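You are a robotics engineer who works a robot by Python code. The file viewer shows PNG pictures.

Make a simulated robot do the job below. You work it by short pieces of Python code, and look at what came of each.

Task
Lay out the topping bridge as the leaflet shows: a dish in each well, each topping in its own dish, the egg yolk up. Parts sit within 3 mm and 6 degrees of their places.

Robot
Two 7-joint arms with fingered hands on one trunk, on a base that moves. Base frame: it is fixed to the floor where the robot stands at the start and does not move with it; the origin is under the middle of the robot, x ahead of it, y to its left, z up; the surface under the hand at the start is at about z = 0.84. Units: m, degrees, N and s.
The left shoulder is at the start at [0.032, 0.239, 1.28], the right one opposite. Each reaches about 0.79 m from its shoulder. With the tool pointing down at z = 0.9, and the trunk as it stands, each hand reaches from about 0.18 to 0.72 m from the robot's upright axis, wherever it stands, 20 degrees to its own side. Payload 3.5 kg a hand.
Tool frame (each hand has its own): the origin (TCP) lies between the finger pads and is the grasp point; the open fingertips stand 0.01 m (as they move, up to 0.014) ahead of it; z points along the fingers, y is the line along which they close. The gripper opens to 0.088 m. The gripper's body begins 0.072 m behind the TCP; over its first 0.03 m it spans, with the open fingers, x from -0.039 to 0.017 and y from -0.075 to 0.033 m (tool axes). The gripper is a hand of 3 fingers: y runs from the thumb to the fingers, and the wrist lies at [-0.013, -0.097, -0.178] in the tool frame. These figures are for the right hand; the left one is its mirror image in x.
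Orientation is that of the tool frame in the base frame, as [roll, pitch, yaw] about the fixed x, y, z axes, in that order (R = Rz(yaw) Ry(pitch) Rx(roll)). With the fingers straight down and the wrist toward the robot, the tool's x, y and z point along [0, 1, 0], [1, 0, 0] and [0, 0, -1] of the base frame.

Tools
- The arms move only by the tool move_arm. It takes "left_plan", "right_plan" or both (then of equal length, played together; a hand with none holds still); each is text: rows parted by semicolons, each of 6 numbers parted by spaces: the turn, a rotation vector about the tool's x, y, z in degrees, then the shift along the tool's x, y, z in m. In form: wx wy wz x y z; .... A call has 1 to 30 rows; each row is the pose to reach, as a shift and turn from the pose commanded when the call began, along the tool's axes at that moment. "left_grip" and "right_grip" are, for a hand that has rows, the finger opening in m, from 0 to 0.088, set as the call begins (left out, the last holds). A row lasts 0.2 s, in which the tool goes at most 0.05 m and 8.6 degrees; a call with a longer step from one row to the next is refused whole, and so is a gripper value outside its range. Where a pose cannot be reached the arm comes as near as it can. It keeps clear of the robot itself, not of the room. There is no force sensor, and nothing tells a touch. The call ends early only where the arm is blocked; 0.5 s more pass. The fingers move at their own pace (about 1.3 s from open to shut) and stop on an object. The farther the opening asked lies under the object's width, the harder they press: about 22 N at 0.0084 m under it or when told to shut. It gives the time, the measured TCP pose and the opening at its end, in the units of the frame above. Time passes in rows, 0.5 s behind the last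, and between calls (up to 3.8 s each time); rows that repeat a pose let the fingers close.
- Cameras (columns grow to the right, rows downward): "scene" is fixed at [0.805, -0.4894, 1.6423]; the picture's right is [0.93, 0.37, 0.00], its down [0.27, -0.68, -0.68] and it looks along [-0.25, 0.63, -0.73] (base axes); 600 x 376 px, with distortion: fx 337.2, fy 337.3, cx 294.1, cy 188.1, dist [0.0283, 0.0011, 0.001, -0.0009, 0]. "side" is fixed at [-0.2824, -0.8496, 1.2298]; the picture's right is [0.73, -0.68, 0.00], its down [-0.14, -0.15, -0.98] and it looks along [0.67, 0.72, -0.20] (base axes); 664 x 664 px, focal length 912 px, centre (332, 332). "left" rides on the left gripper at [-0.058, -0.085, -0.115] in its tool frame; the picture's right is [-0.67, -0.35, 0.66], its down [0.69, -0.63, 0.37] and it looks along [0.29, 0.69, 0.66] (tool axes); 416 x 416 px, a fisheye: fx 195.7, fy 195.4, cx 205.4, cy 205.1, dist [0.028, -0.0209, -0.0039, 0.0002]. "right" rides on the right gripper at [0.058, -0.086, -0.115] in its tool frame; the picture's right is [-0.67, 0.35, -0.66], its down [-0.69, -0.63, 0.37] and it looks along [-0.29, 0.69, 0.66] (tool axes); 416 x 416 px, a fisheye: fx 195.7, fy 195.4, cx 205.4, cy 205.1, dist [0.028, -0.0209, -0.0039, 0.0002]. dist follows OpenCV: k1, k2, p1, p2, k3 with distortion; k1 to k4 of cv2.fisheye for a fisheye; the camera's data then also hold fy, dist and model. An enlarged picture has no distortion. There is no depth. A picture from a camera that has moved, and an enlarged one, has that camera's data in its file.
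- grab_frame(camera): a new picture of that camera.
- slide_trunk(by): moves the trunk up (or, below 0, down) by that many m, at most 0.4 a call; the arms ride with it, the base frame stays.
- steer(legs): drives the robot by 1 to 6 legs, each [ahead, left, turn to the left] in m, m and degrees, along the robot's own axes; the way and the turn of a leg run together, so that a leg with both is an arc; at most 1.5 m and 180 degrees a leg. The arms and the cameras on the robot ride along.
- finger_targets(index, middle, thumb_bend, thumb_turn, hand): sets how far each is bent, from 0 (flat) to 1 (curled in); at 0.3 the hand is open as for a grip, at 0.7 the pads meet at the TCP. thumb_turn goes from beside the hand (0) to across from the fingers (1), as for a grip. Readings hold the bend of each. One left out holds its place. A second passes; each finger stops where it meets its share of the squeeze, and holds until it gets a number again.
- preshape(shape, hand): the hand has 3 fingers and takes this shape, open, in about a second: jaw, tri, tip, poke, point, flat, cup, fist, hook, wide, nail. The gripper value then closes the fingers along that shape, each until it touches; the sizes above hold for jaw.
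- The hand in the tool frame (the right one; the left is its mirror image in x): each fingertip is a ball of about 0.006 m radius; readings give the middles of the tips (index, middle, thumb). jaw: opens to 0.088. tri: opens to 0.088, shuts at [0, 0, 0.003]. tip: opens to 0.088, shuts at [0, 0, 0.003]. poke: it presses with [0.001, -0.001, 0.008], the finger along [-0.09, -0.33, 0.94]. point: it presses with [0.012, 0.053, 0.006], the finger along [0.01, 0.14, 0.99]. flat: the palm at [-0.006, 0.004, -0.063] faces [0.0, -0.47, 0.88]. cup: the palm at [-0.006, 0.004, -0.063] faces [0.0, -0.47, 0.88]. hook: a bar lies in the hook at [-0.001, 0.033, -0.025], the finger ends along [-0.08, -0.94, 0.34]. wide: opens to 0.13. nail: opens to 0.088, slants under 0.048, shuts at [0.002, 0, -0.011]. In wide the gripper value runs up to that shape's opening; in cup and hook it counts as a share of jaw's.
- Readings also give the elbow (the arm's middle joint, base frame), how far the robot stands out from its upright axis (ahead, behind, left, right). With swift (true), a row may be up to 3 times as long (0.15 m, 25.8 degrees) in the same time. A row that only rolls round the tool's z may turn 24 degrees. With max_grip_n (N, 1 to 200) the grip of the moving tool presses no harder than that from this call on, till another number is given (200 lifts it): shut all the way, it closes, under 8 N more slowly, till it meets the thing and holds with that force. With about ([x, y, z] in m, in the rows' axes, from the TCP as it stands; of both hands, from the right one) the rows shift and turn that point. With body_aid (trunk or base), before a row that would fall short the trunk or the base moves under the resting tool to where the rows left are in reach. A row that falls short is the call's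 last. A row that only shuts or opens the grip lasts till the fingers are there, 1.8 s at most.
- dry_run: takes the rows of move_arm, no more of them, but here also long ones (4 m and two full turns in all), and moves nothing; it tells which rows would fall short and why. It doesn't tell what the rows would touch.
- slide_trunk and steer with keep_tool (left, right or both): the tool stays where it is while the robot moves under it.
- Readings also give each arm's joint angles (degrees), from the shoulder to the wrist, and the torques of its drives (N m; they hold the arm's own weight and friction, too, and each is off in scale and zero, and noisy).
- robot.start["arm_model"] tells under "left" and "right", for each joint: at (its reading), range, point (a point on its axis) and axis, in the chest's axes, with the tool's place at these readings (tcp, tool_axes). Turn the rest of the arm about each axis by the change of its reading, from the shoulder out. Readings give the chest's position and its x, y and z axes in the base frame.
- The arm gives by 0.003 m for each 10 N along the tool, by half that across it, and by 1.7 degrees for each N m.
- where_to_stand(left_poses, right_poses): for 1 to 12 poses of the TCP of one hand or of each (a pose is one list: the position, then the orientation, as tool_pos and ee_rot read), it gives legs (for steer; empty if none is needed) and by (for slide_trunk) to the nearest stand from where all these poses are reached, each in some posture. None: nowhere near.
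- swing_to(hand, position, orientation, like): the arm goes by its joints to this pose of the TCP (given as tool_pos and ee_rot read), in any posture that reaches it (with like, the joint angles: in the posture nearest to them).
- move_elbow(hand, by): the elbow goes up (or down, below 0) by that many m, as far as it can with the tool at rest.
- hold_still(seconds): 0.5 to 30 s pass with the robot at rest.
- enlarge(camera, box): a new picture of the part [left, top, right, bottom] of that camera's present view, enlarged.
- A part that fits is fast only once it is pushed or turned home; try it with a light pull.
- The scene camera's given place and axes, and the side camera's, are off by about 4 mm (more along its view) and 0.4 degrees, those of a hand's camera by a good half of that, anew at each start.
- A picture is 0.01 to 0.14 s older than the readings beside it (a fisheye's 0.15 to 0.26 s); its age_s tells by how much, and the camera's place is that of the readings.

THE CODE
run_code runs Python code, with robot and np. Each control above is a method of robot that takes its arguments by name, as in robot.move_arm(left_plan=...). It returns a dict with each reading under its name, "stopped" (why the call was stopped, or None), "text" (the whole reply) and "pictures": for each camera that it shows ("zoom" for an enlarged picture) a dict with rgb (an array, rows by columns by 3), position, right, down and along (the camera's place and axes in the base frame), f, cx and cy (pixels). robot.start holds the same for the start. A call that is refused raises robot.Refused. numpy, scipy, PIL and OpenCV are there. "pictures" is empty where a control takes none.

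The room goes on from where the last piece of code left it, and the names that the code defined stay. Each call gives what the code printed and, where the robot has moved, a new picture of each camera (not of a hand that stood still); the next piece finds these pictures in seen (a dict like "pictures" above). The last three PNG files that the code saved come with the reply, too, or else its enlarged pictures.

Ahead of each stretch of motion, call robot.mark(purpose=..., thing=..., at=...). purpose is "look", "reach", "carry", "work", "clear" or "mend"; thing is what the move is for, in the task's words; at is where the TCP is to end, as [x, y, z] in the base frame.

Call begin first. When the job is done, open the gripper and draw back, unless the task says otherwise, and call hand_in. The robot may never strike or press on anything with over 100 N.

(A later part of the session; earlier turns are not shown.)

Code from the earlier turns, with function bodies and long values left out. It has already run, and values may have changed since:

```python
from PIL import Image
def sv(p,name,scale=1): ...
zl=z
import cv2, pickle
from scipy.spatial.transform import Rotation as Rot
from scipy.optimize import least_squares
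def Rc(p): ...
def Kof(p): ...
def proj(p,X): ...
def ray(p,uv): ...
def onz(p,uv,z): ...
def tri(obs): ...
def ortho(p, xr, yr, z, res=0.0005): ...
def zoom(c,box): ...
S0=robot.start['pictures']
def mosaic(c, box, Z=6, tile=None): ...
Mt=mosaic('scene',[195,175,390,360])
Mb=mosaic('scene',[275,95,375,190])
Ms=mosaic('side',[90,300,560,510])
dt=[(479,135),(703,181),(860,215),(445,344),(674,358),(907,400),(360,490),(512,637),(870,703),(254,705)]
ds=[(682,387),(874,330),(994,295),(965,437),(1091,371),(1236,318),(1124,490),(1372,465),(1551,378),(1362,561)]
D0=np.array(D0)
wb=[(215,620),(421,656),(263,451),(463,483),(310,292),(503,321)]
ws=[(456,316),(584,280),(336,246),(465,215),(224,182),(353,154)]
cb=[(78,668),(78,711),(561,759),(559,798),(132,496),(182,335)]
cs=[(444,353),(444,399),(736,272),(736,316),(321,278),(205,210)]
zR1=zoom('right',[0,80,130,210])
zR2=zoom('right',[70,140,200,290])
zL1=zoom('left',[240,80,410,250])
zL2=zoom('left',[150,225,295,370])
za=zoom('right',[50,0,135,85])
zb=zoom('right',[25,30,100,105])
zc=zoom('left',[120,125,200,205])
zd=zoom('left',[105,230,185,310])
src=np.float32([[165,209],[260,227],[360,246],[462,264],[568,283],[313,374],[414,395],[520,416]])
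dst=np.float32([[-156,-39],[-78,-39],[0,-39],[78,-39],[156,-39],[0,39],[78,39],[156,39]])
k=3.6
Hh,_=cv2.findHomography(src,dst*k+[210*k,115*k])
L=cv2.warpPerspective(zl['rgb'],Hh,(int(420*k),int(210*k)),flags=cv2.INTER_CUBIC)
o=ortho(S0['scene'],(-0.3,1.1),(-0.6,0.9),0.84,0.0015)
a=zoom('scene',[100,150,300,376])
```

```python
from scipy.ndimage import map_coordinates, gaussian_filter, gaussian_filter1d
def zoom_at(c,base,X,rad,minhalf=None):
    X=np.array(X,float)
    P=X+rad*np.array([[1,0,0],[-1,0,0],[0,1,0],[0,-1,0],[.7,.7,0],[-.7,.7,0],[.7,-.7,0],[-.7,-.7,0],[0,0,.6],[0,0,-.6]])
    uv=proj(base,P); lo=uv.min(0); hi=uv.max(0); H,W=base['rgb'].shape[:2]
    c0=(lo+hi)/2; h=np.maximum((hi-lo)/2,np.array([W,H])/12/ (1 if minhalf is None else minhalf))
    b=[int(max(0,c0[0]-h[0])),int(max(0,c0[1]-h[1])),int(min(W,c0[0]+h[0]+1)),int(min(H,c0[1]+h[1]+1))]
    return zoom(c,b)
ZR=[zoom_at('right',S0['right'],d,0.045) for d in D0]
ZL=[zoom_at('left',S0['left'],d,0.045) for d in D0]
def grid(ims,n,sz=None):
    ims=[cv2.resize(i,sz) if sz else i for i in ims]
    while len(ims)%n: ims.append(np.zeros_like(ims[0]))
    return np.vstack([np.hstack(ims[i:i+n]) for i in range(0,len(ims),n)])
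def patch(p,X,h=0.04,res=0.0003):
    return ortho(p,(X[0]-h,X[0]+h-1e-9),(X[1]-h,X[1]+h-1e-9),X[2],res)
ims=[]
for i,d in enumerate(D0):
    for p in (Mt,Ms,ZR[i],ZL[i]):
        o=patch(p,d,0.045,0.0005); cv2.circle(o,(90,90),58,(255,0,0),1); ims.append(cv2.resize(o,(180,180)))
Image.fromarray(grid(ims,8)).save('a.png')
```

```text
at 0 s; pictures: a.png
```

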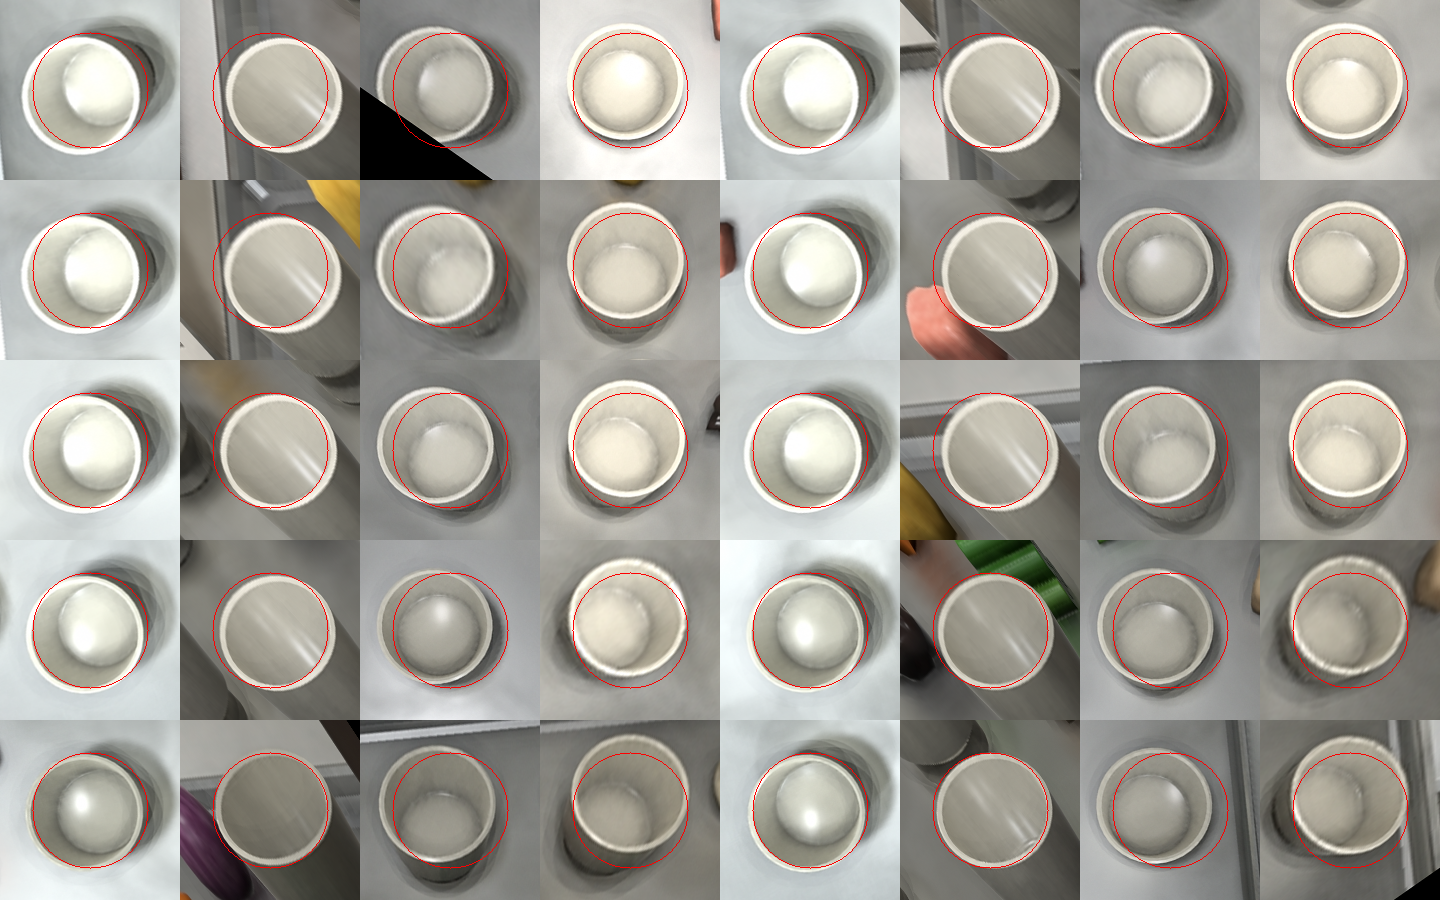

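```python
def gray(p):
    if 'g' not in p: p['g']=p['rgb'].astype(np.float32).mean(2)
    return p['g']
def samp(p,P,g=None):
    uv=proj(p,P.reshape(-1,3)); g=gray(p) if g is None else g
    return map_coordinates(g,[uv[:,1],uv[:,0]],order=1,mode='constant',cval=np.nan).reshape(P.shape[:-1])
from scipy.optimize import minimize
TH=np.linspace(0,2*np.pi,120,endpoint=False); CS=np.c_[np.cos(TH),np.sin(TH),0*TH]
def ring_score(p,c,r,w=0.0024,mask=None):
    I=samp(p,c+CS[None]*np.array([r-w,r-w/4,r+w/4,r+w])[:,None,None])
    m=(I[1]+I[2])/2; a=m-I[0]; b=m-I[3]
    s=np.tanh(a/25)+np.tanh(b/25)
    if mask is not None: s=s[mask]
    return np.nansum(s)/len(s)
def ring_fit(p,X,r0=0.0279,rng=0.012,mask=None,free_r=True):
    X=np.array(X,float); best=(-9,None)
    for dx in np.arange(-rng,rng+1e-6,0.001):
        for dy in np.arange(-rng,rng+1e-6,0.001):
            s=ring_score(p,X+[dx,dy,0],r0,mask=mask)
            if s>best[0]: best=(s,(dx,dy))
    f=lambda v:-ring_score(p,X+[v[0]/1e3,v[1]/1e3,0],r0+(v[2]/1e3 if free_r else 0),mask=mask)
    v0=np.array([best[1][0]*1e3,best[1][1]*1e3,0])
    o=minimize(f,v0,method='Nelder-Mead',options=dict(initial_simplex=np.vstack([v0,v0+np.eye(3)*0.5]),xatol=0.01,fatol=1e-4))
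    return X+[o.x[0]/1e3,o.x[1]/1e3,0],r0+(o.x[2]/1e3 if free_r else 0),-o.fun
RO={}
for i,d in enumerate(D0):
    s=''
    for n,p in (('scene',Mt),('side',Ms),('right',ZR[i]),('left',ZL[i])):
        c,r,sc=ring_fit(p,d); RO[(n,i)]=(c,r,sc); s+=f' | {n} {(c-d)[:2].round(4)*1000} r={r*1000:.2f} s={sc:.2f}'
    print(i,s)
# wells
bx=np.array([np.cos(np.radians(7)),np.sin(np.radians(7)),0]); by=np.array([-bx[1],bx[0],0])
Wc0=np.array([0.538,0.445,0])
HZ=[0.860,0.879,0.898,0.879,0.860]
W0={(c,r):Wc0+by*0.078*(c-2)+bx*0.078*(r-0.5)+[0,0,HZ[c]] for c in range(5) for r in range(2)}
ZLW={k:zoom_at('left',S0['left'],w,0.04) for k,w in W0.items()}
ims=[]
for k,w in W0.items():
    for p in (Mb,Ms,ZLW[k]):
        o=patch(p,w,0.04,0.0004); o=np.clip(o*1.5,0,255).astype(np.uint8); cv2.circle(o,(100,100),53,(0,255,0),1); ims.append(cv2.resize(o,(200,200)))
Image.fromarray(grid(ims,6)).save('a.png')
```

```text
0  | scene [-3.1  4.8] r=27.70 s=1.82 | side [-2.4 -6.7] r=27.15 s=1.95 | right [3.  7.6] r=27.25 s=1.48 | left [4.5 2.6] r=27.41 s=1.85
1  | scene [-3.   5.5] r=27.82 s=1.75 | side [-1.9 -5.4] r=27.13 s=1.93 | right [2.4 8.4] r=27.41 s=1.88 | left [4.6 2.9] r=27.66 s=1.95
2  | scene [-2.8  5. ] r=27.85 s=1.82 | side [-2.3 -6. ] r=27.12 s=1.92 | right [2.5 7.8] r=27.36 s=1.85 | left [4.8 2.5] r=27.74 s=1.96
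3  | scene [-2.8  3.5] r=27.76 s=1.89 | side [-1.9 -4.5] r=27.30 s=1.92 | right [2.1 8. ] r=27.49 s=1.92 | left [5.3 1.7] r=27.73 s=1.95
4  | scene [-2.6  4.2] r=27.85 s=1.82 | side [-1.1 -4. ] r=27.26 s=1.93 | right [2.3 7.9] r=27.67 s=1.94 | left [5.7 1.9] r=27.80 s=1.95
5  | scene [-2.4  3.8] r=27.84 s=1.88 | side [-1.2 -4.5] r=27.24 s=1.90 | right [2.6 7. ] r=27.76 s=1.93 | left [5.8 1.4] r=27.83 s=1.95
6  | scene [-2.5  2.8] r=27.79 s=1.87 | side [-1.4 -3.5] r=27.29 s=1.94 | right [2.2 8.1] r=27.24 s=1.63 | left [6.3 1.4] r=27.48 s=1.90
7  | scene [-2.   2.8] r=27.78 s=1.66 | side [-0.9 -2.6] r=27.27 s=1.90 | right [2.  7.9] r=27.50 s=1.91 | left [7.3 0.9] r=27.58 s=1.85
8  | scene [-2.1  3.8] r=28.19 s=1.27 | side [ 1.6 -1.3] r=27.46 s=1.74 | right [3.2 6.9] r=27.77 s=1.91 | left [8.4 0.1] r=27.85 s=1.92
9  | scene [-1.8  2. ] r=27.75 s=1.84 | side [-0.5 -1.6] r=27.50 s=1.90 | right [2.4 8.2] r=27.21 s=1.86 | left [7.4 0.3] r=27.71 s=1.83
at 0 s; pictures: a.png
```

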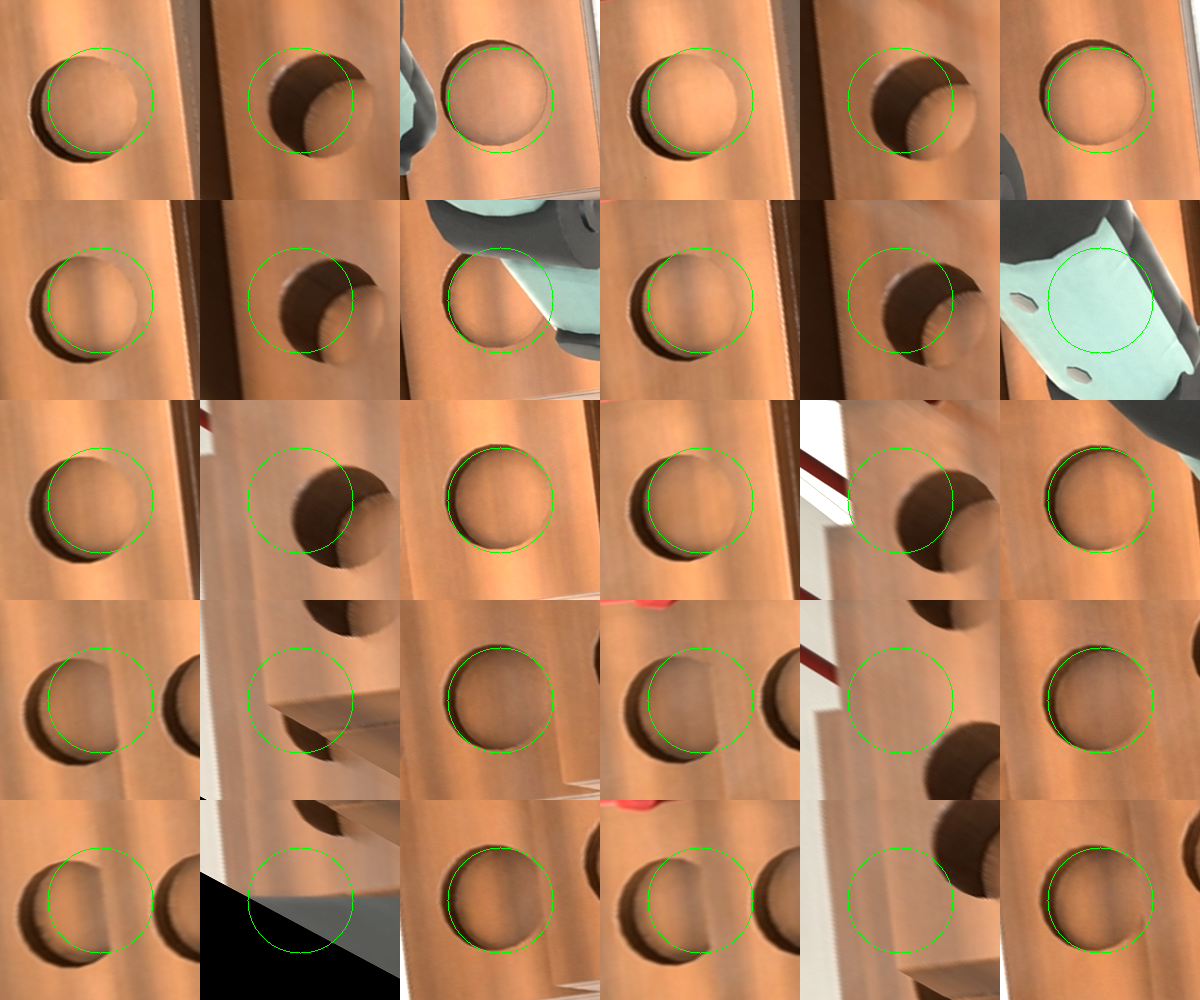

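```python
def well_fit(p,X,r0=0.021,rng=0.024,half=85,free_r=False):
    X=np.array(X,float); a=X-np.array(p['position']); a0=np.arctan2(a[1],a[0])
    th=a0+np.radians(np.linspace(-half,half,60)); cs=np.c_[np.cos(th),np.sin(th),0*th]
    def sc(c,r,w):
        I=samp(p,c+cs[None]*np.array([r-w,r+w])[:,None,None]); return np.nansum(np.tanh((I[1]-I[0])/(I[1]+5)/0.6))/60
    best=(-9,None)
    for dx in np.arange(-rng,rng+1e-6,0.001):
        for dy in np.arange(-rng,rng+1e-6,0.001):
            s=sc(X+[dx,dy,0],r0,0.001)
            if s>best[0]: best=(s,(dx,dy))
    v0=np.array([best[1][0]*1e3,best[1][1]*1e3,0])
    f=lambda v:-sc(X+[v[0]/1e3,v[1]/1e3,0],r0+(v[2]/1e3 if free_r else 0),0.0005)
    o=minimize(f,v0,method='Nelder-Mead',options=dict(initial_simplex=np.vstack([v0,v0+np.eye(3)*0.5]),xatol=0.01,fatol=1e-4))
    return X+[o.x[0]/1e3,o.x[1]/1e3,0],r0+(o.x[2]/1e3 if free_r else 0),-o.fun
WO={}
for k,w in W0.items():
    s=''
    for n,p in (('scene',Mb),('side',Ms),('left',ZLW[k])):
        if n=='side' and k[0]>2: continue
        if n=='left' and k[0]==1: continue
        c,r,sc=well_fit(p,w,free_r=True,rng=0.024 if n=='side' else 0.012); WO[(n,k)]=(c,r,sc); s+=f' | {n} {(c-w)[:2].round(4)*1000} r={r*1000:.2f} s={sc:.2f}'
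    print(k,s)
```

```text
(0, 0)  | scene [-3.7  6.6] r=21.20 s=0.79 | side [-3.1 -9. ] r=21.11 s=0.62 | left [3.  2.6] r=21.30 s=0.77
(0, 1)  | scene [-2.8  6.6] r=21.23 s=0.78 | side [ -4.2 -10.2] r=21.16 s=0.59 | left [3.1 3.1] r=21.21 s=0.72
(1, 0)  | scene [-3.7  6.7] r=21.26 s=0.74 | side [ -5.3 -13.5] r=21.08 s=0.59
(1, 1)  | scene [-2.8  6.5] r=21.37 s=0.75 | side [ -6.7 -14.7] r=21.09 s=0.59
(2, 0)  | scene [-3.7  6.7] r=21.15 s=0.72 | side [ -7.6 -18.7] r=20.99 s=0.57 | left [1.4 0.8] r=21.02 s=0.74
(2, 1)  | scene [-2.9  6.7] r=21.21 s=0.72 | side [ -9.3 -20.2] r=21.05 s=0.54 | left [0.9 1.2] r=20.94 s=0.71
(3, 0)  | scene [-4.5  8.8] r=21.29 s=0.65 | left [1.2 1.4] r=21.07 s=0.68
(3, 1)  | scene [-3.6  8.8] r=21.32 s=0.65 | left [0.8 1.5] r=21.20 s=0.66
(4, 0)  | scene [-5.4 11.2] r=21.25 s=0.64 | left [1.  2.2] r=21.12 s=0.64
(4, 1)  | scene [-4.4 11.3] r=21.22 s=0.62 | left [0.7 2.5] r=21.24 s=0.60
at 0 s; pictures: none, as the robot has not moved
```

```python
# observation = (camera name, position, Rc, direction in camera axes, key, sigma angle, radius/dist or None)
OBS=[]
def add_obs(n,p,c,key,sig_mm=0.3,r=None,grp=None):
    R=Rc(p); v=np.array(c)-np.array(p['position']); d=np.linalg.norm(v)
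    OBS.append(dict(n=n,o=np.array(p['position'],float),R=R,d=R@v/d,key=key,sig=sig_mm/1000/d,r=None if r is None else r/d,grp=grp))
for (n,i),(c,r,sc) in RO.items():
    p={'scene':Mt,'side':Ms,'right':ZR[i],'left':ZL[i]}[n]
    add_obs(n,p,c,('d',i),0.25 if sc>1.7 else 0.6)
for (n,k),(c,r,sc) in WO.items():
    p={'scene':Mb,'side':Ms,'left':ZLW[k]}[n]
    add_obs(n,p,c,('w',k),0.3)
CN=['scene','side','right','left']
def unpack(v):
    cam={n:v[6*i:6*i+6] for i,n in enumerate(CN)}; o=24
    dxy=v[o:o+20].reshape(10,2); o+=20
    zr,wx,wy,wyaw,sp,z0,st=v[o:o+7]
    bx=np.array([np.cos(wyaw),np.sin(wyaw),0]); by=np.array([-bx[1],bx[0],0])
    P={('d',i):np.r_[dxy[i],zr] for i in range(10)}
    for c in range(5):
        for r in range(2): P[('w',(c,r))]=np.array([wx,wy,z0+st*(2-abs(c-2))])+by*sp*(c-2)+bx*sp*(r-0.5)
    return cam,P
def resid(v):
    cam,P=unpack(v); out=[]
    Rm={n:Rot.from_rotvec(cam[n][3:]).as_matrix() for n in CN}
    for ob in OBS:
        e=cam[ob['n']]; c=Rm[ob['n']]@(ob['R']@(P[ob['key']]-ob['o'])-e[:3]); c/=np.linalg.norm(c)
        out+=list((c-ob['d'])/ob['sig'])
    for n in CN:
        s=1 if n in('scene','side') else 0.55
        out+=list(cam[n][:3]/(s*np.array([0.003,0.003,0.005])))+list(cam[n][3:]/(s*np.radians(0.3)))
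    return np.array(out)
v0=np.r_[np.zeros(24),D0[:,:2].ravel(),0.866,0.538,0.445,np.radians(7),0.078,0.860,0.019]
sol=least_squares(resid,v0,x_scale=0.001,loss='soft_l1'); v=sol.x; CAM,PT=unpack(v)
cov=np.linalg.inv(sol.jac.T@sol.jac); sd=np.sqrt(np.diag(cov))
for n in CN: print(n,CAM[n][:3]*1000,np.degrees(CAM[n][3:]))
print(v[44:],np.degrees(v[47]),sd[44:]*1000,sd[24:28]*1000)
for k,x in PT.items(): print(k,x)
print(np.sqrt(np.mean(resid(v)**2)))
def fix(p,n):
    q=dict(p); R=Rc(p); e=CAM[n]; R2=Rot.from_rotvec(e[3:]).as_matrix()@R
    q['position']=np.array(p['position'])+R.T@e[:3]; q['right'],q['down'],q['along']=R2; return q
```

```text
scene [ 1.744  -1.1466  7.0549] [ 0.2032 -0.2144 -0.0501]
side [ 0.8561 -0.1227  1.2985] [-0.132   0.1673  0.1533]
right [3.2974 1.1945 1.1222] [-0.002  -0.0432  0.1587]
left [-0.3757  2.1548  0.1197] [-0.217  -0.0155 -0.3214]
[0.8669 0.5414 0.4504 0.1219 0.0783 0.8591 0.018 ] 6.982414543710795 [2.3026 2.3594 2.9765 2.1207 0.3463 2.3557 0.1248] [1.9455 2.0751 2.1062 2.1704]
('d', 0) [0.5086 0.1192 0.8669]
('d', 1) [0.6234 0.1326 0.8669]
('d', 2) [0.7017 0.1397 0.8669]
('d', 3) [ 0.5444 -0.0037  0.8669]
('d', 4) [0.6456 0.0278 0.8669]
('d', 5) [0.7515 0.0436 0.8669]
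('d', 6) [ 0.5416 -0.0877  0.8669]
('d', 7) [ 0.6305 -0.1275  0.8669]
('d', 8) [ 0.7761 -0.1013  0.8669]
('d', 9) [ 0.5451 -0.1927  0.8669]
('w', (0, 0)) [0.5216 0.2903 0.8591]
('w', (0, 1)) [0.5993 0.2998 0.8591]
('w', (1, 0)) [0.5121 0.368  0.8771]
('w', (1, 1)) [0.5898 0.3775 0.8771]
('w', (2, 0)) [0.5026 0.4457 0.8952]
('w', (2, 1)) [0.5803 0.4552 0.8952]
('w', (3, 0)) [0.4931 0.5233 0.8771]
('w', (3, 1)) [0.5707 0.5328 0.8771]
('w', (4, 0)) [0.4835 0.601  0.8591]
('w', (4, 1)) [0.5612 0.6105 0.8591]
0.3338632572574018
at 0 s; pictures: none, as the robot has not moved
```

```python
Mt2,Mb2,Ms2=fix(Mt,'scene'),fix(Mb,'scene'),fix(Ms,'side')
def vslice(p,X,h=0.04,res=0.0001,zr=(-0.035,0.012)):
    X=np.array(X,float); a=X-np.array(p['position']); a[2]=0; a/=np.linalg.norm(a); r=np.array([a[1],-a[0],0])
    us=np.arange(-h,h,res); zs=np.arange(zr[1],zr[0],-res); U,Z=np.meshgrid(us,zs)
    P=X+U[...,None]*r+Z[...,None]*np.array([0,0,1.]); uv=proj(p,P.reshape(-1,3)).astype(np.float32)
    return cv2.remap(p['rgb'],uv[:,0].reshape(U.shape),uv[:,1].reshape(U.shape),cv2.INTER_CUBIC)
ims=[]
for i in (0,9):
    o=vslice(Ms2,PT[('d',i)]).copy()
    for z in range(0,470,50): cv2.line(o,(0,20+z),(15,20+z),(255,0,0),1)
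    for u in range(0,800,50): cv2.line(o,(u,455),(u,470),(255,0,0),1)
    cv2.line(o,(0,120),(800,120),(255,0,0),1)
    ims.append(o)
Image.fromarray(np.hstack(ims)).save('a.png')
tn=['green','brown','red','orange','tan','pink','yellow','egg','black','purple']
tt=[(690,668),(660,838),(303,330),(847,548),(528,822),(510,267),(998,279),(876,924),(685,511),(970,597)]
ts=[(1447,454),(1625,492),(838,527),(1363,390),(1568,529),(862,442),(1111,298),None,(1258,432),(1451,365)]
T0={}
for n,a,b in zip(tn,tt,ts):
    if b: X,r=tri([(Mt2,a),(Ms2,np.array(b)/0.6)])
    else: X,r=onz(Mt2,a,0.849)[0],0
    T0[n]=X; print(n,X,r)
ZRT={n:zoom_at('right',S0['right'],X,0.03,minhalf=1.5) for n,X in T0.items()}
ZLT={n:zoom_at('left',S0['left'],X,0.03,minhalf=1.5) for n,X in T0.items()}
ims=[]
for n,X in T0.items():
    for p in (Mt2,fix(ZRT[n],'right'),fix(ZLT[n],'left')):
        o=patch(p,X,0.025,0.0002); o=cv2.resize(o,(250,250)); cv2.drawMarker(o,(125,125),(0,255,255),cv2.MARKER_CROSS,10); ims.append(o)
Image.fromarray(grid(ims,6)).save('b.png')
```

```text
green [ 0.7024 -0.1071  0.851 ] [0.2 0.2]
brown [ 0.7153 -0.1789  0.8504] [0.6 0.6]
red [ 0.4738 -0.011   0.8493] [0. 0.]
orange [ 0.7473 -0.0294  0.8509] [0.2 0.2]
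tan [ 0.6642 -0.1911  0.8502] [0.2 0.2]
pink [0.5504 0.0597 0.8489] [0.2 0.2]
yellow [0.7737 0.1367 0.8526] [0.5 0.5]
egg [ 0.8032 -0.1789  0.849 ] 0
black [ 0.6749 -0.0361  0.849 ] [0.5 0.5]
purple [ 0.8027 -0.0324  0.8513] [0.5 0.5]
at 0 s; pictures: a.png, b.png
```

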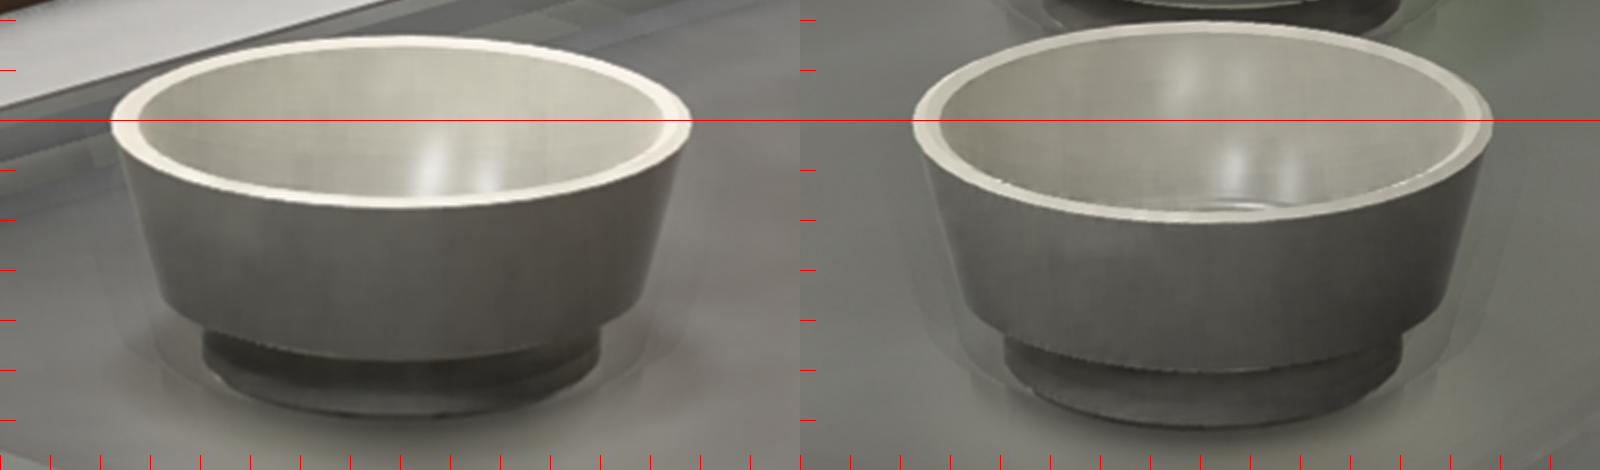

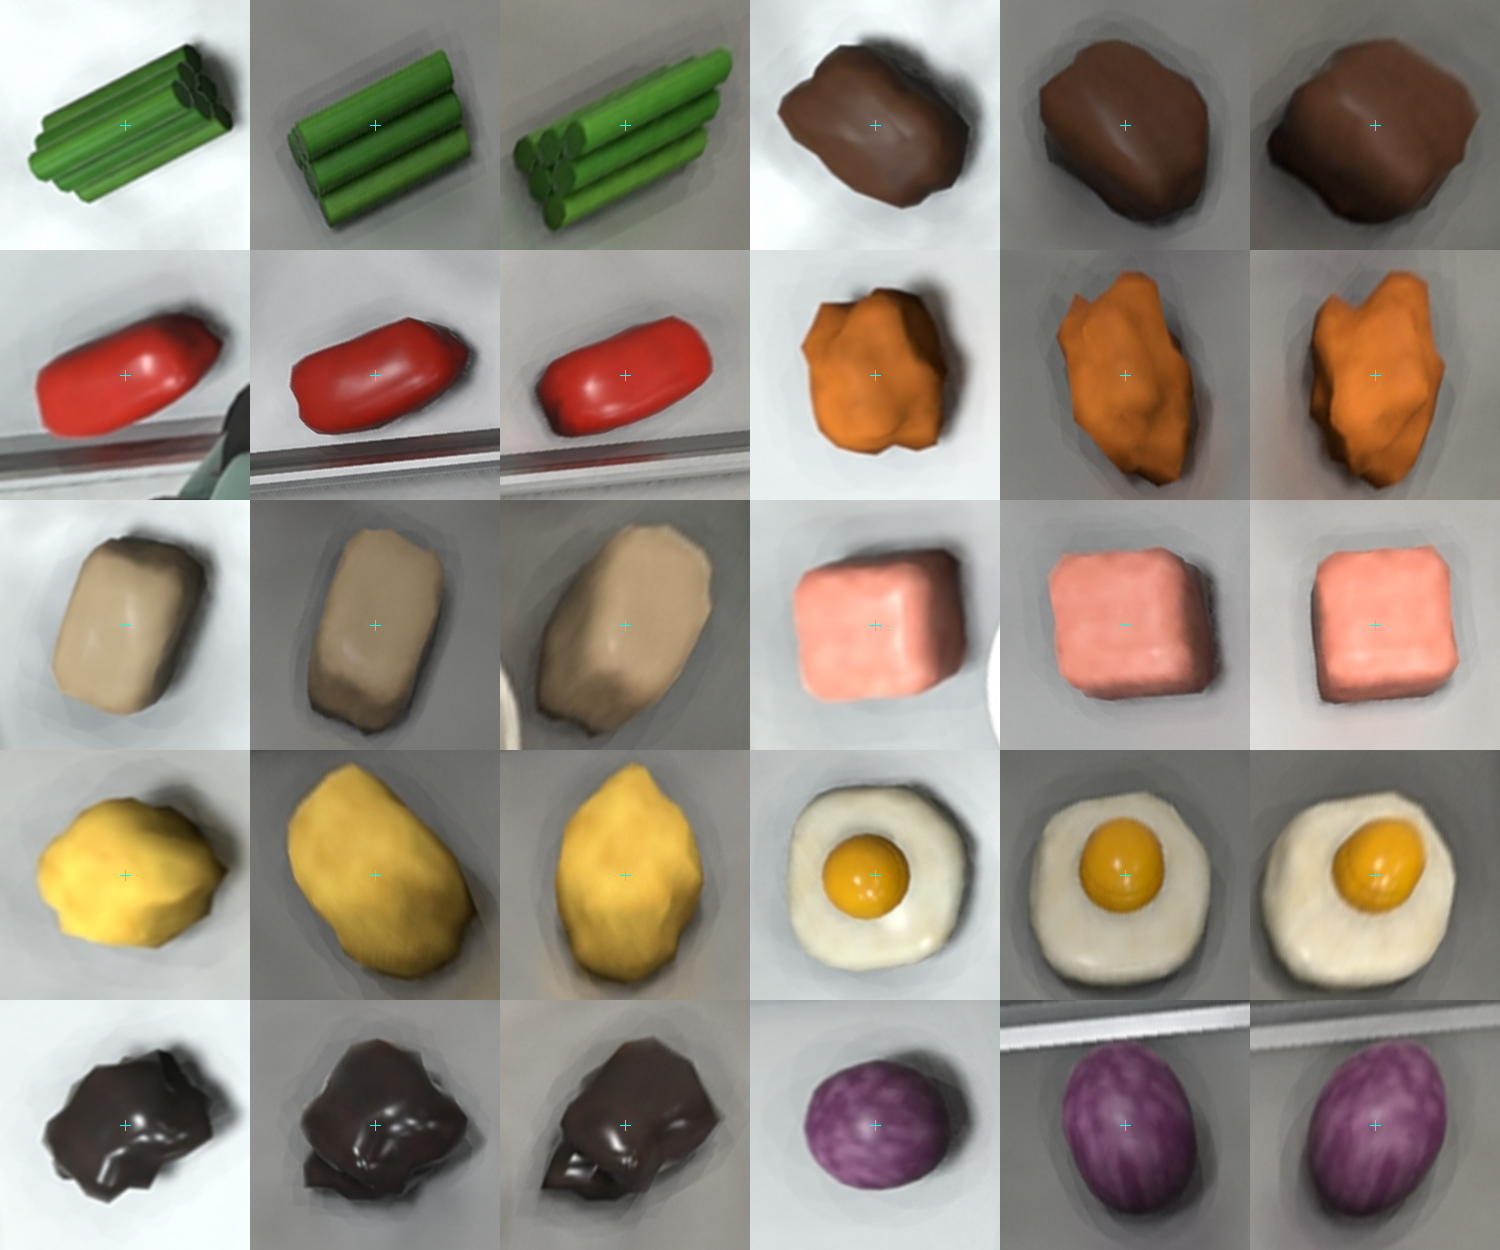

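```python
Lf=fix(S0['left'],'left'); Rf=fix(S0['right'],'right')
ims=[]
for z in (0.0,0.25):
  for p in (Lf,Rf):
    o=ortho(p,(-0.1,0.8),(-0.7,0.9),z,0.002).copy()
    for x in np.arange(-0.1,0.8,0.1): 
        v_=int((0.8-x)/0.002); o[v_:v_+1,::4]=(255,255,0) if abs(x)>1e-6 else (255,0,0)
    for y in np.arange(-0.7,0.9,0.1):
        u=int((0.9-y)/0.002); o[::4,u:u+1]=(255,255,0) if abs(y)>1e-6 else (255,0,0)
    ims.append(o)
Image.fromarray(grid(ims,2)).save('a.png')
Image.fromarray(np.hstack([cv2.resize(S0['left']['rgb'],(832,832),interpolation=cv2.INTER_CUBIC),cv2.resize(S0['right']['rgb'],(832,832),interpolation=cv2.INTER_CUBIC)])).save('b.png')
sv(S0['scene'],'c.png',2.2)
```

```text
at 0 s; pictures: a.png, b.png, c.png
```

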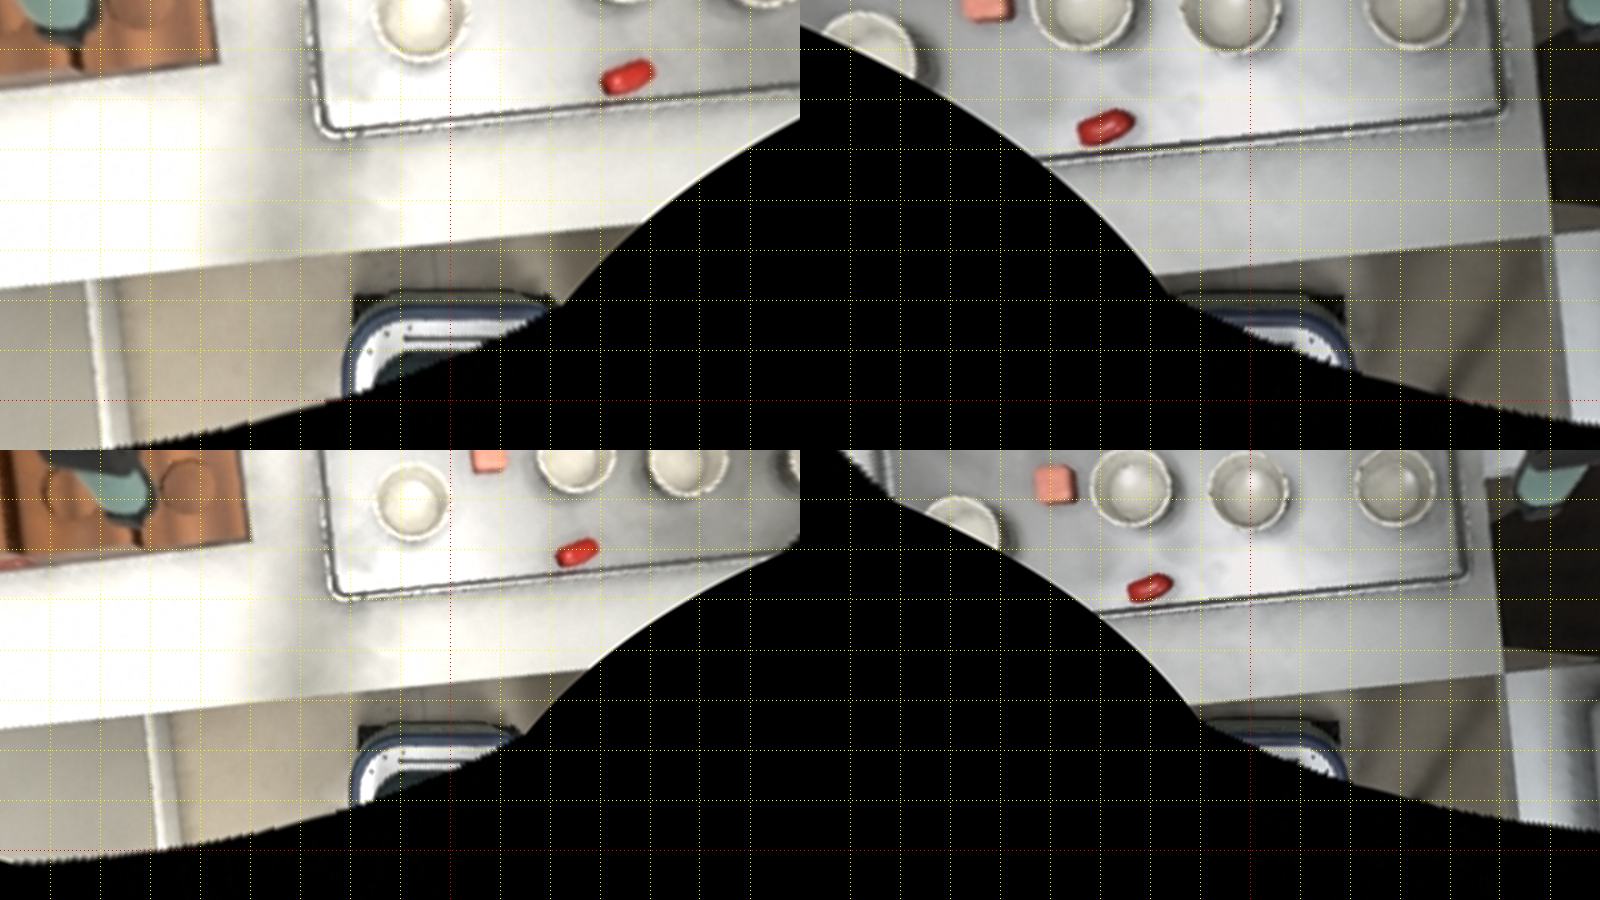

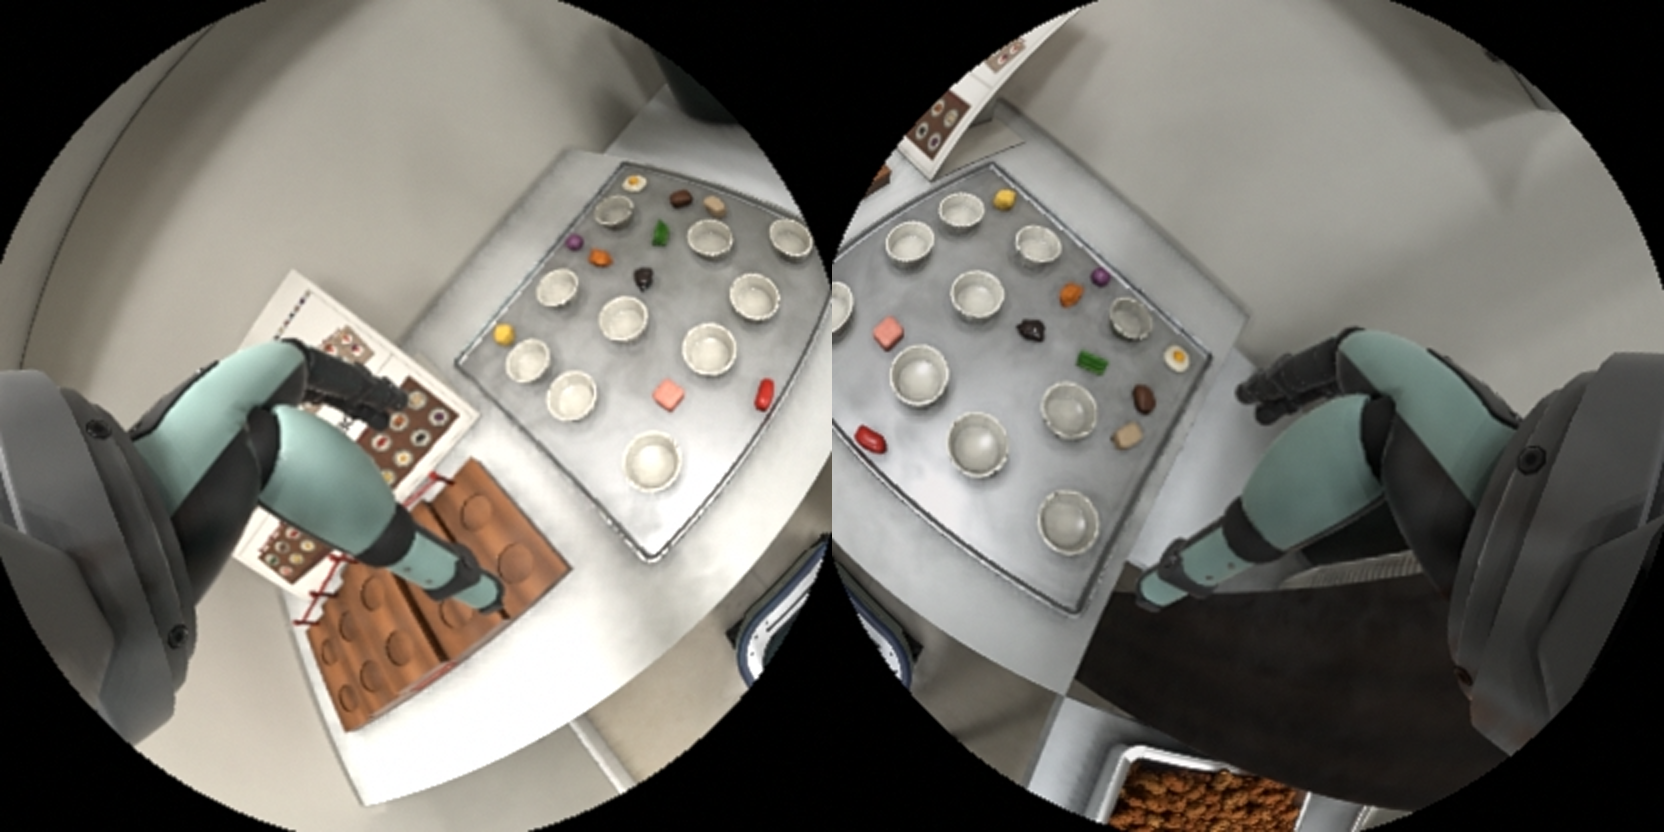

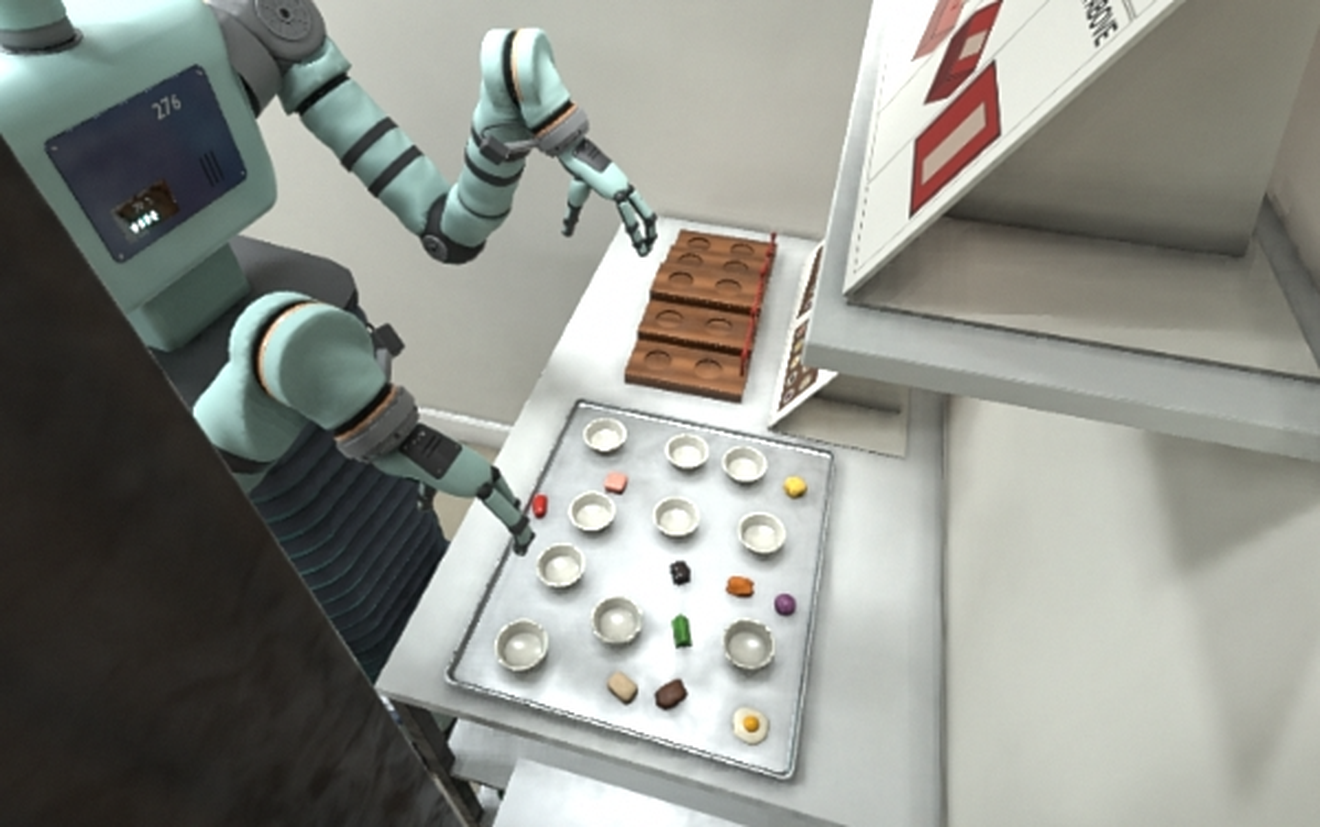

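```python
Sc=fix(S0['scene'],'scene'); Sd=fix(S0['side'],'side')
def plane_of(p,a,b):
    n=np.cross(ray(p,a)[0],ray(p,b)[0]); n/=np.linalg.norm(n); return n,n@p['position']
n1,d1=plane_of(Sc,(0,141/2.2),(468/2.2,826/2.2)); n2,d2=plane_of(Sd,(573,0),(547,540))
for z in (0.8,1.1,1.4): print('panel edge',z,np.linalg.solve(np.array([n1[:2],n2[:2]]),[d1-n1[2]*z,d2-n2[2]*z]))
# shelf front edge
n1,d1=plane_of(Sc,(858/2.2,0),(805/2.2,342/2.2)); n2,d2=plane_of(Sd,(165,43),(572,-1))
for y in (-0.1,0.1,0.4): print('shelf',y,np.linalg.solve(np.array([n1[[0,2]],n2[[0,2]]]),[d1-n1[1]*y,d2-n2[1]*y]))
d=ray(Sc,(805/2.2,342/2.2))[0]; t=(d2-n2@Sc['position'])/(n2@d); print('shelf corner',Sc['position']+t*d)
print('wall floor',onz(Lf,[(572/2,722/2),(625/2,792/2)],0.0))
print('table left edge',onz(Sc,[(660/2.2,218/2.2),(820/2.2,240/2.2)],0.84))
print('leaflet corner',onz(Sc,[(770/2.2,428/2.2)],0.84), tri([(fix(zc,'left'),(255/700*416,(813-700)/700*416)),(fix(za,'right'),(579/700*416,72/700*416))]))
# posts
pb=[(570,597),(607,422),(645,256),(667,178),(688,106)]; ps=[(661,174),(542,113),(431,57),(327,73),(230,89)]
for a,b in zip(pb,ps): print('post',tri([(Mb2,np.array(a)/1.5),(Ms2,np.array(b)/0.6)]))
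AM=robot.start['arm_model']
def fk(side,q):
    m=AM[side]; R=np.eye(3); t=np.zeros(3); pts=[]; ax=[]
    for i in range(7):
        p=np.array(m['point'][i]); a=np.array(m['axis'][i]); a=a/np.linalg.norm(a)
        pts.append(R@p+t); ax.append(R@a)
        Ri=Rot.from_rotvec(a*np.radians(q[i]-m['at'][i])).as_matrix()
        t=t+R@(p-Ri@p); R=R@Ri
    return R@np.array(m['tcp'])+t, R@np.array(m['tool_axes']).T, np.array(pts), np.array(ax)
def toolR(yaw,tilt=0,roll=0):
    # closing axis (thumb->fingers) at azimuth yaw; tilt>0: fingers point outward along y
    R0=np.array([[0,1,0],[1,0,0],[0,0,-1.]]).T
    return Rot.from_euler('z',yaw,degrees=True).as_matrix()@R0@Rot.from_euler('xy',[-tilt,roll],degrees=True).as_matrix()
def pose6(X,R): return [float(a) for a in X]+[float(a) for a in Rot.from_matrix(R).as_euler('xyz',degrees=True)]
print(toolR(0,20)[:,2],pose6([0,0,0],toolR(0)))
poses=[pose6(PT[('d',i)],toolR(y)) for i,y in ((8,-25),(9,-25),(0,0),(5,-10))]+[pose6(T0['egg'],toolR(-28)),pose6(T0['purple'],toolR(-20))]+[pose6(PT[('w',k)]+[0,0,0.02],toolR(7)) for k in ((4,0),(4,1),(0,0),(2,1))]
print(robot.where_to_stand(left_poses=poses)['text'])
print(robot.where_to_stand(left_poses=poses[:4]+poses[6:])['text'])
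```

```text
panel edge 0.8 [ 0.5107 -0.3308]
panel edge 1.1 [ 0.5076 -0.3315]
panel edge 1.4 [ 0.5045 -0.3321]
shelf -0.1 [0.7642 1.4145]
shelf 0.1 [0.738  1.4144]
shelf 0.4 [0.6986 1.4142]
shelf corner [ 0.7808 -0.2263  1.4146]
wall floor [[ 0.2315  0.7184  0.    ]
 [-0.1034  0.679   0.    ]]
table left edge [[0.379  0.6824 0.84  ]
 [0.6808 0.7224 0.84  ]]
leaflet corner [[0.715  0.2368 0.84  ]] (array([0.8604, 0.2468, 1.1031]), array([0.1, 0.1]))
post (array([0.6502, 0.3067, 0.9005]), array([0.3, 0.3]))
post (array([0.6401, 0.3833, 0.9188]), array([0.6, 0.6]))
post (array([0.6312, 0.4613, 0.9366]), array([0.2, 0.2]))
post (array([0.6213, 0.5386, 0.9188]), array([0.4, 0.4]))
post (array([0.6118, 0.6168, 0.9008]), array([0.1, 0.1]))
[ 0.342   0.     -0.9397] [0.0, 0.0, 0.0, 180.0, 0.0, 90.0]
legs: None
by: None
legs: [[0.075, -0.075, 0.0]]
by: -0.3
at 0 s; pictures: scene, side
```

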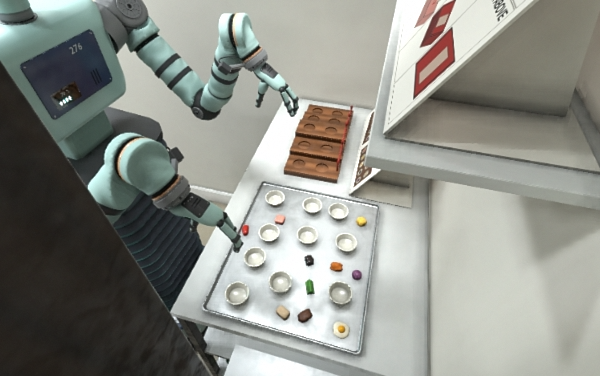

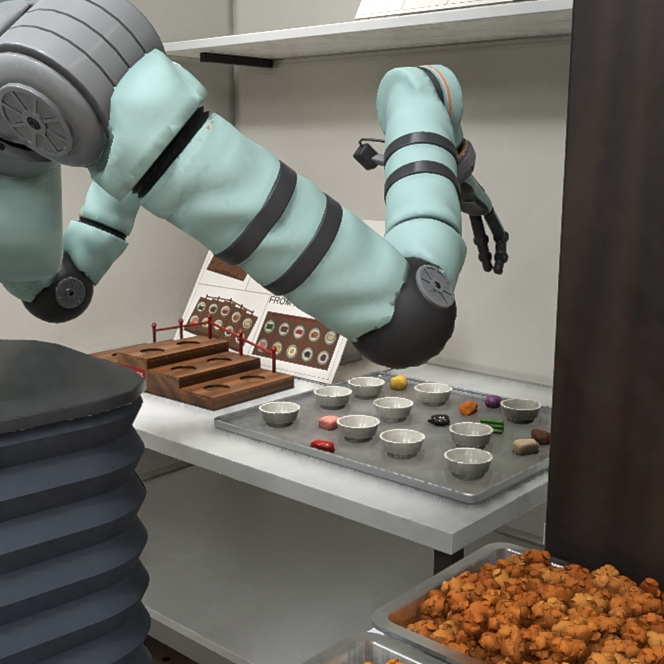

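```python
def rodr(a,t):
    K=np.array([[0,-a[2],a[1]],[a[2],0,-a[0]],[-a[1],a[0],0]]); return np.eye(3)+np.sin(t)*K+(1-np.cos(t))*K@K
for s in AM:
    AM[s]['P']=np.array(AM[s]['point']); A=np.array(AM[s]['axis']); AM[s]['A']=A/np.linalg.norm(A,axis=1,keepdims=True); AM[s]['rg']=np.array(AM[s]['range']); U,_,V=np.linalg.svd(np.array(AM[s]['tool_axes']).T); AM[s]['T']=U@V
def fk(side,q):
    m=AM[side]; R=np.eye(3); t=np.zeros(3); pts=np.zeros((7,3)); ax=np.zeros((7,3))
    for i in range(7):
        p=m['P'][i]; a=m['A'][i]; pts[i]=R@p+t; ax[i]=R@a
        Ri=rodr(a,np.radians(q[i]-m['at'][i])); t=t+R@(p-Ri@p); R=R@Ri
    return R@np.array(m['tcp'])+t, R@m['T'], pts, ax
CH0=np.array(robot.start['chest position']); CA0=np.array(robot.start['chest axes']).T
def chest(stand):
    x,y,h,dz=stand; Rz=Rot.from_euler('z',h,degrees=True).as_matrix()
    return Rz@(CH0-[-0.0027,0,0])+[x,y,dz], Rz@CA0
def ik(side,X,R,ch,q0,marg=4,it=80):
    cp,cR=ch; Xc=cR.T@(np.array(X)-cp); Rc_=cR.T@R; q=np.array(q0,float); rg=AM[side]['rg']; lo,hi=rg[:,0]+marg,rg[:,1]-marg
    q=np.clip(q,lo,hi)
    for k in range(it):
        x,r,pts,ax=fk(side,q); e=np.r_[Xc-x,0.25*Rot.from_matrix(Rc_@r.T).as_rotvec()]
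        if np.linalg.norm(e)<2e-4: break
        J=np.vstack([np.cross(ax,x-pts).T,0.25*ax.T]); w=np.ones(7)
        for _ in range(3):
            Jw=J*w; dq=np.degrees(Jw.T@np.linalg.solve(Jw@Jw.T+2e-4*np.eye(6),e))
            b=((q<=lo)&(dq<0))|((q>=hi)&(dq>0))
            if not b.any(): break
            w[b]=0
        dq*=min(1,15/np.abs(dq).max()); q=np.clip(q+dq,lo,hi)
    return q,np.linalg.norm(e),pts@cR.T+cp
qL0=np.array(robot.start['left_joint angles']); qR0=np.array(robot.start['right_joint angles'])
x,r,pts,ax=fk('left',qL0); print(CA0@x+CH0,(pts@CA0.T+CH0))
def path_ik(side,X,R,ch,q0,n=6,marg=4):
    x,r,_,_=fk(side,q0); x=ch[1]@x+ch[0]; r=ch[1]@r; rv=Rot.from_matrix(R@r.T).as_rotvec(); q=q0
    for s in np.linspace(0,1,n+1)[1:]:
        q,e,p=ik(side,x+(np.array(X)-x)*s,Rot.from_rotvec(rv*s).as_matrix()@r,ch,q,marg)
    return q,e,p
TG={'egg':(T0['egg'],[-45,-30,-15]),'d8':(PT[('d',8)]-[0,0,.01],[-40,-25,-10]),'d9':(PT[('d',9)]-[0,0,.01],[-60,-40,-20]),'green':(T0['green'],[28]),'brown':(T0['brown'],[-40]),'red':(T0['red'],[22]),'d0':(PT[('d',0)],[0]),'w41':(PT[('w',(4,1))]+[0,0,.01],[7]),'w00':(PT[('w',(0,0))]+[0,0,.01],[7]),'w20':(PT[('w',(2,0))]+[0,0,.01],[7])}
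for st in [(0.1,0,0,-0.15),(0.1,-0.07,0,-0.15),(0.1,0,-15,-0.15),(0.1,-0.05,-15,-0.15),(0.1,0,-25,-0.15),(0.1,-0.05,-25,-0.15),(0.1,-0.05,-25,-0.08),(0.1,-0.05,-25,-0.22)]:
    ch=chest(st); s=''
    for n,(X,ys) in TG.items():
        rs=[path_ik('left',X,toolR(y),ch,qL0) for y in ys]; b=min(rs,key=lambda a:a[1])
        s+=f' {n}:{b[1]*1000:.0f}(e{b[0][3]:.0f},z{b[2][3,2]:.2f})'
    print(st,s)
```

```text
[0.4789 0.2038 1.1253] [[0.0186 0.1735 1.2763]
 [0.0315 0.2395 1.2803]
 [0.0856 0.239  1.208 ]
 [0.235  0.2356 1.0565]
 [0.2998 0.2287 1.127 ]
 [0.3817 0.2167 1.3029]
 [0.4148 0.2166 1.2591]]
(0.1, 0, 0, -0.15)  egg:99(e21,z1.07) d8:39(e6,z1.07) d9:0(e73,z0.96) green:29(e21,z1.10) brown:32(e21,z1.09) red:0(e110,z0.86) d0:0(e127,z0.85) w41:0(e73,z0.94) w00:0(e127,z0.85) w20:0(e119,z0.87)
(0.1, -0.07, 0, -0.15)  egg:67(e6,z1.07) d8:19(e21,z1.10) d9:0(e88,z0.92) green:0(e39,z1.02) brown:0(e21,z1.06) red:0(e121,z0.84) d0:0(e130,z0.85) w41:0(e49,z0.99) w00:0(e123,z0.86) w20:0(e108,z0.89)
(0.1, 0, -15, -0.15)  egg:42(e6,z1.07) d8:0(e36,z1.03) d9:0(e90,z0.92) green:0(e49,z0.99) brown:0(e44,z1.01) red:0(e121,z0.84) d0:0(e140,z0.85) w41:0(e82,z0.92) w00:0(e139,z0.85) w20:0(e127,z0.86)
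(0.1, -0.05, -15, -0.15)  egg:18(e21,z1.09) d8:0(e54,z0.99) d9:0(e101,z0.89) green:0(e64,z0.96) brown:0(e59,z0.98) red:0(e129,z0.83) d0:9(e140,z0.84) w41:0(e67,z0.95) w00:0(e135,z0.85) w20:0(e118,z0.87)
(0.1, 0, -25, -0.15)  egg:3(e11,z1.08) d8:0(e63,z0.97) d9:0(e101,z0.89) green:0(e68,z0.95) brown:0(e65,z0.96) red:0(e129,z0.84) d0:31(e140,z0.83) w41:0(e84,z0.91) w00:5(e140,z1.17) w20:0(e128,z1.02)
(0.1, -0.05, -25, -0.15)  egg:0(e42,z1.01) d8:0(e71,z0.95) d9:0(e110,z0.88) green:0(e79,z0.92) brown:0(e75,z0.94) red:0(e137,z0.83) d0:40(e140,z0.91) w41:0(e68,z0.95) w00:0(e137,z1.11) w20:0(e120,z0.89)
(0.1, -0.05, -25, -0.08)  egg:0(e24,z1.09) d8:0(e64,z1.01) d9:0(e104,z0.93) green:0(e72,z0.98) brown:0(e68,z1.00) red:0(e129,z0.90) d0:5(e140,z0.93) w41:0(e62,z1.00) w00:0(e133,z0.94) w20:0(e116,z0.92)
(0.1, -0.05, -25, -0.22)  egg:0(e48,z0.97) d8:0(e75,z0.91) d9:0(e112,z0.83) green:0(e83,z0.88) brown:0(e79,z0.89) red:37(e140,z1.32) d0:53(e140,z0.98) w41:0(e70,z0.91) w00:1(e140,z1.06) w20:0(e120,z0.85)
at 0 s; pictures: none, as the robot has not moved
```

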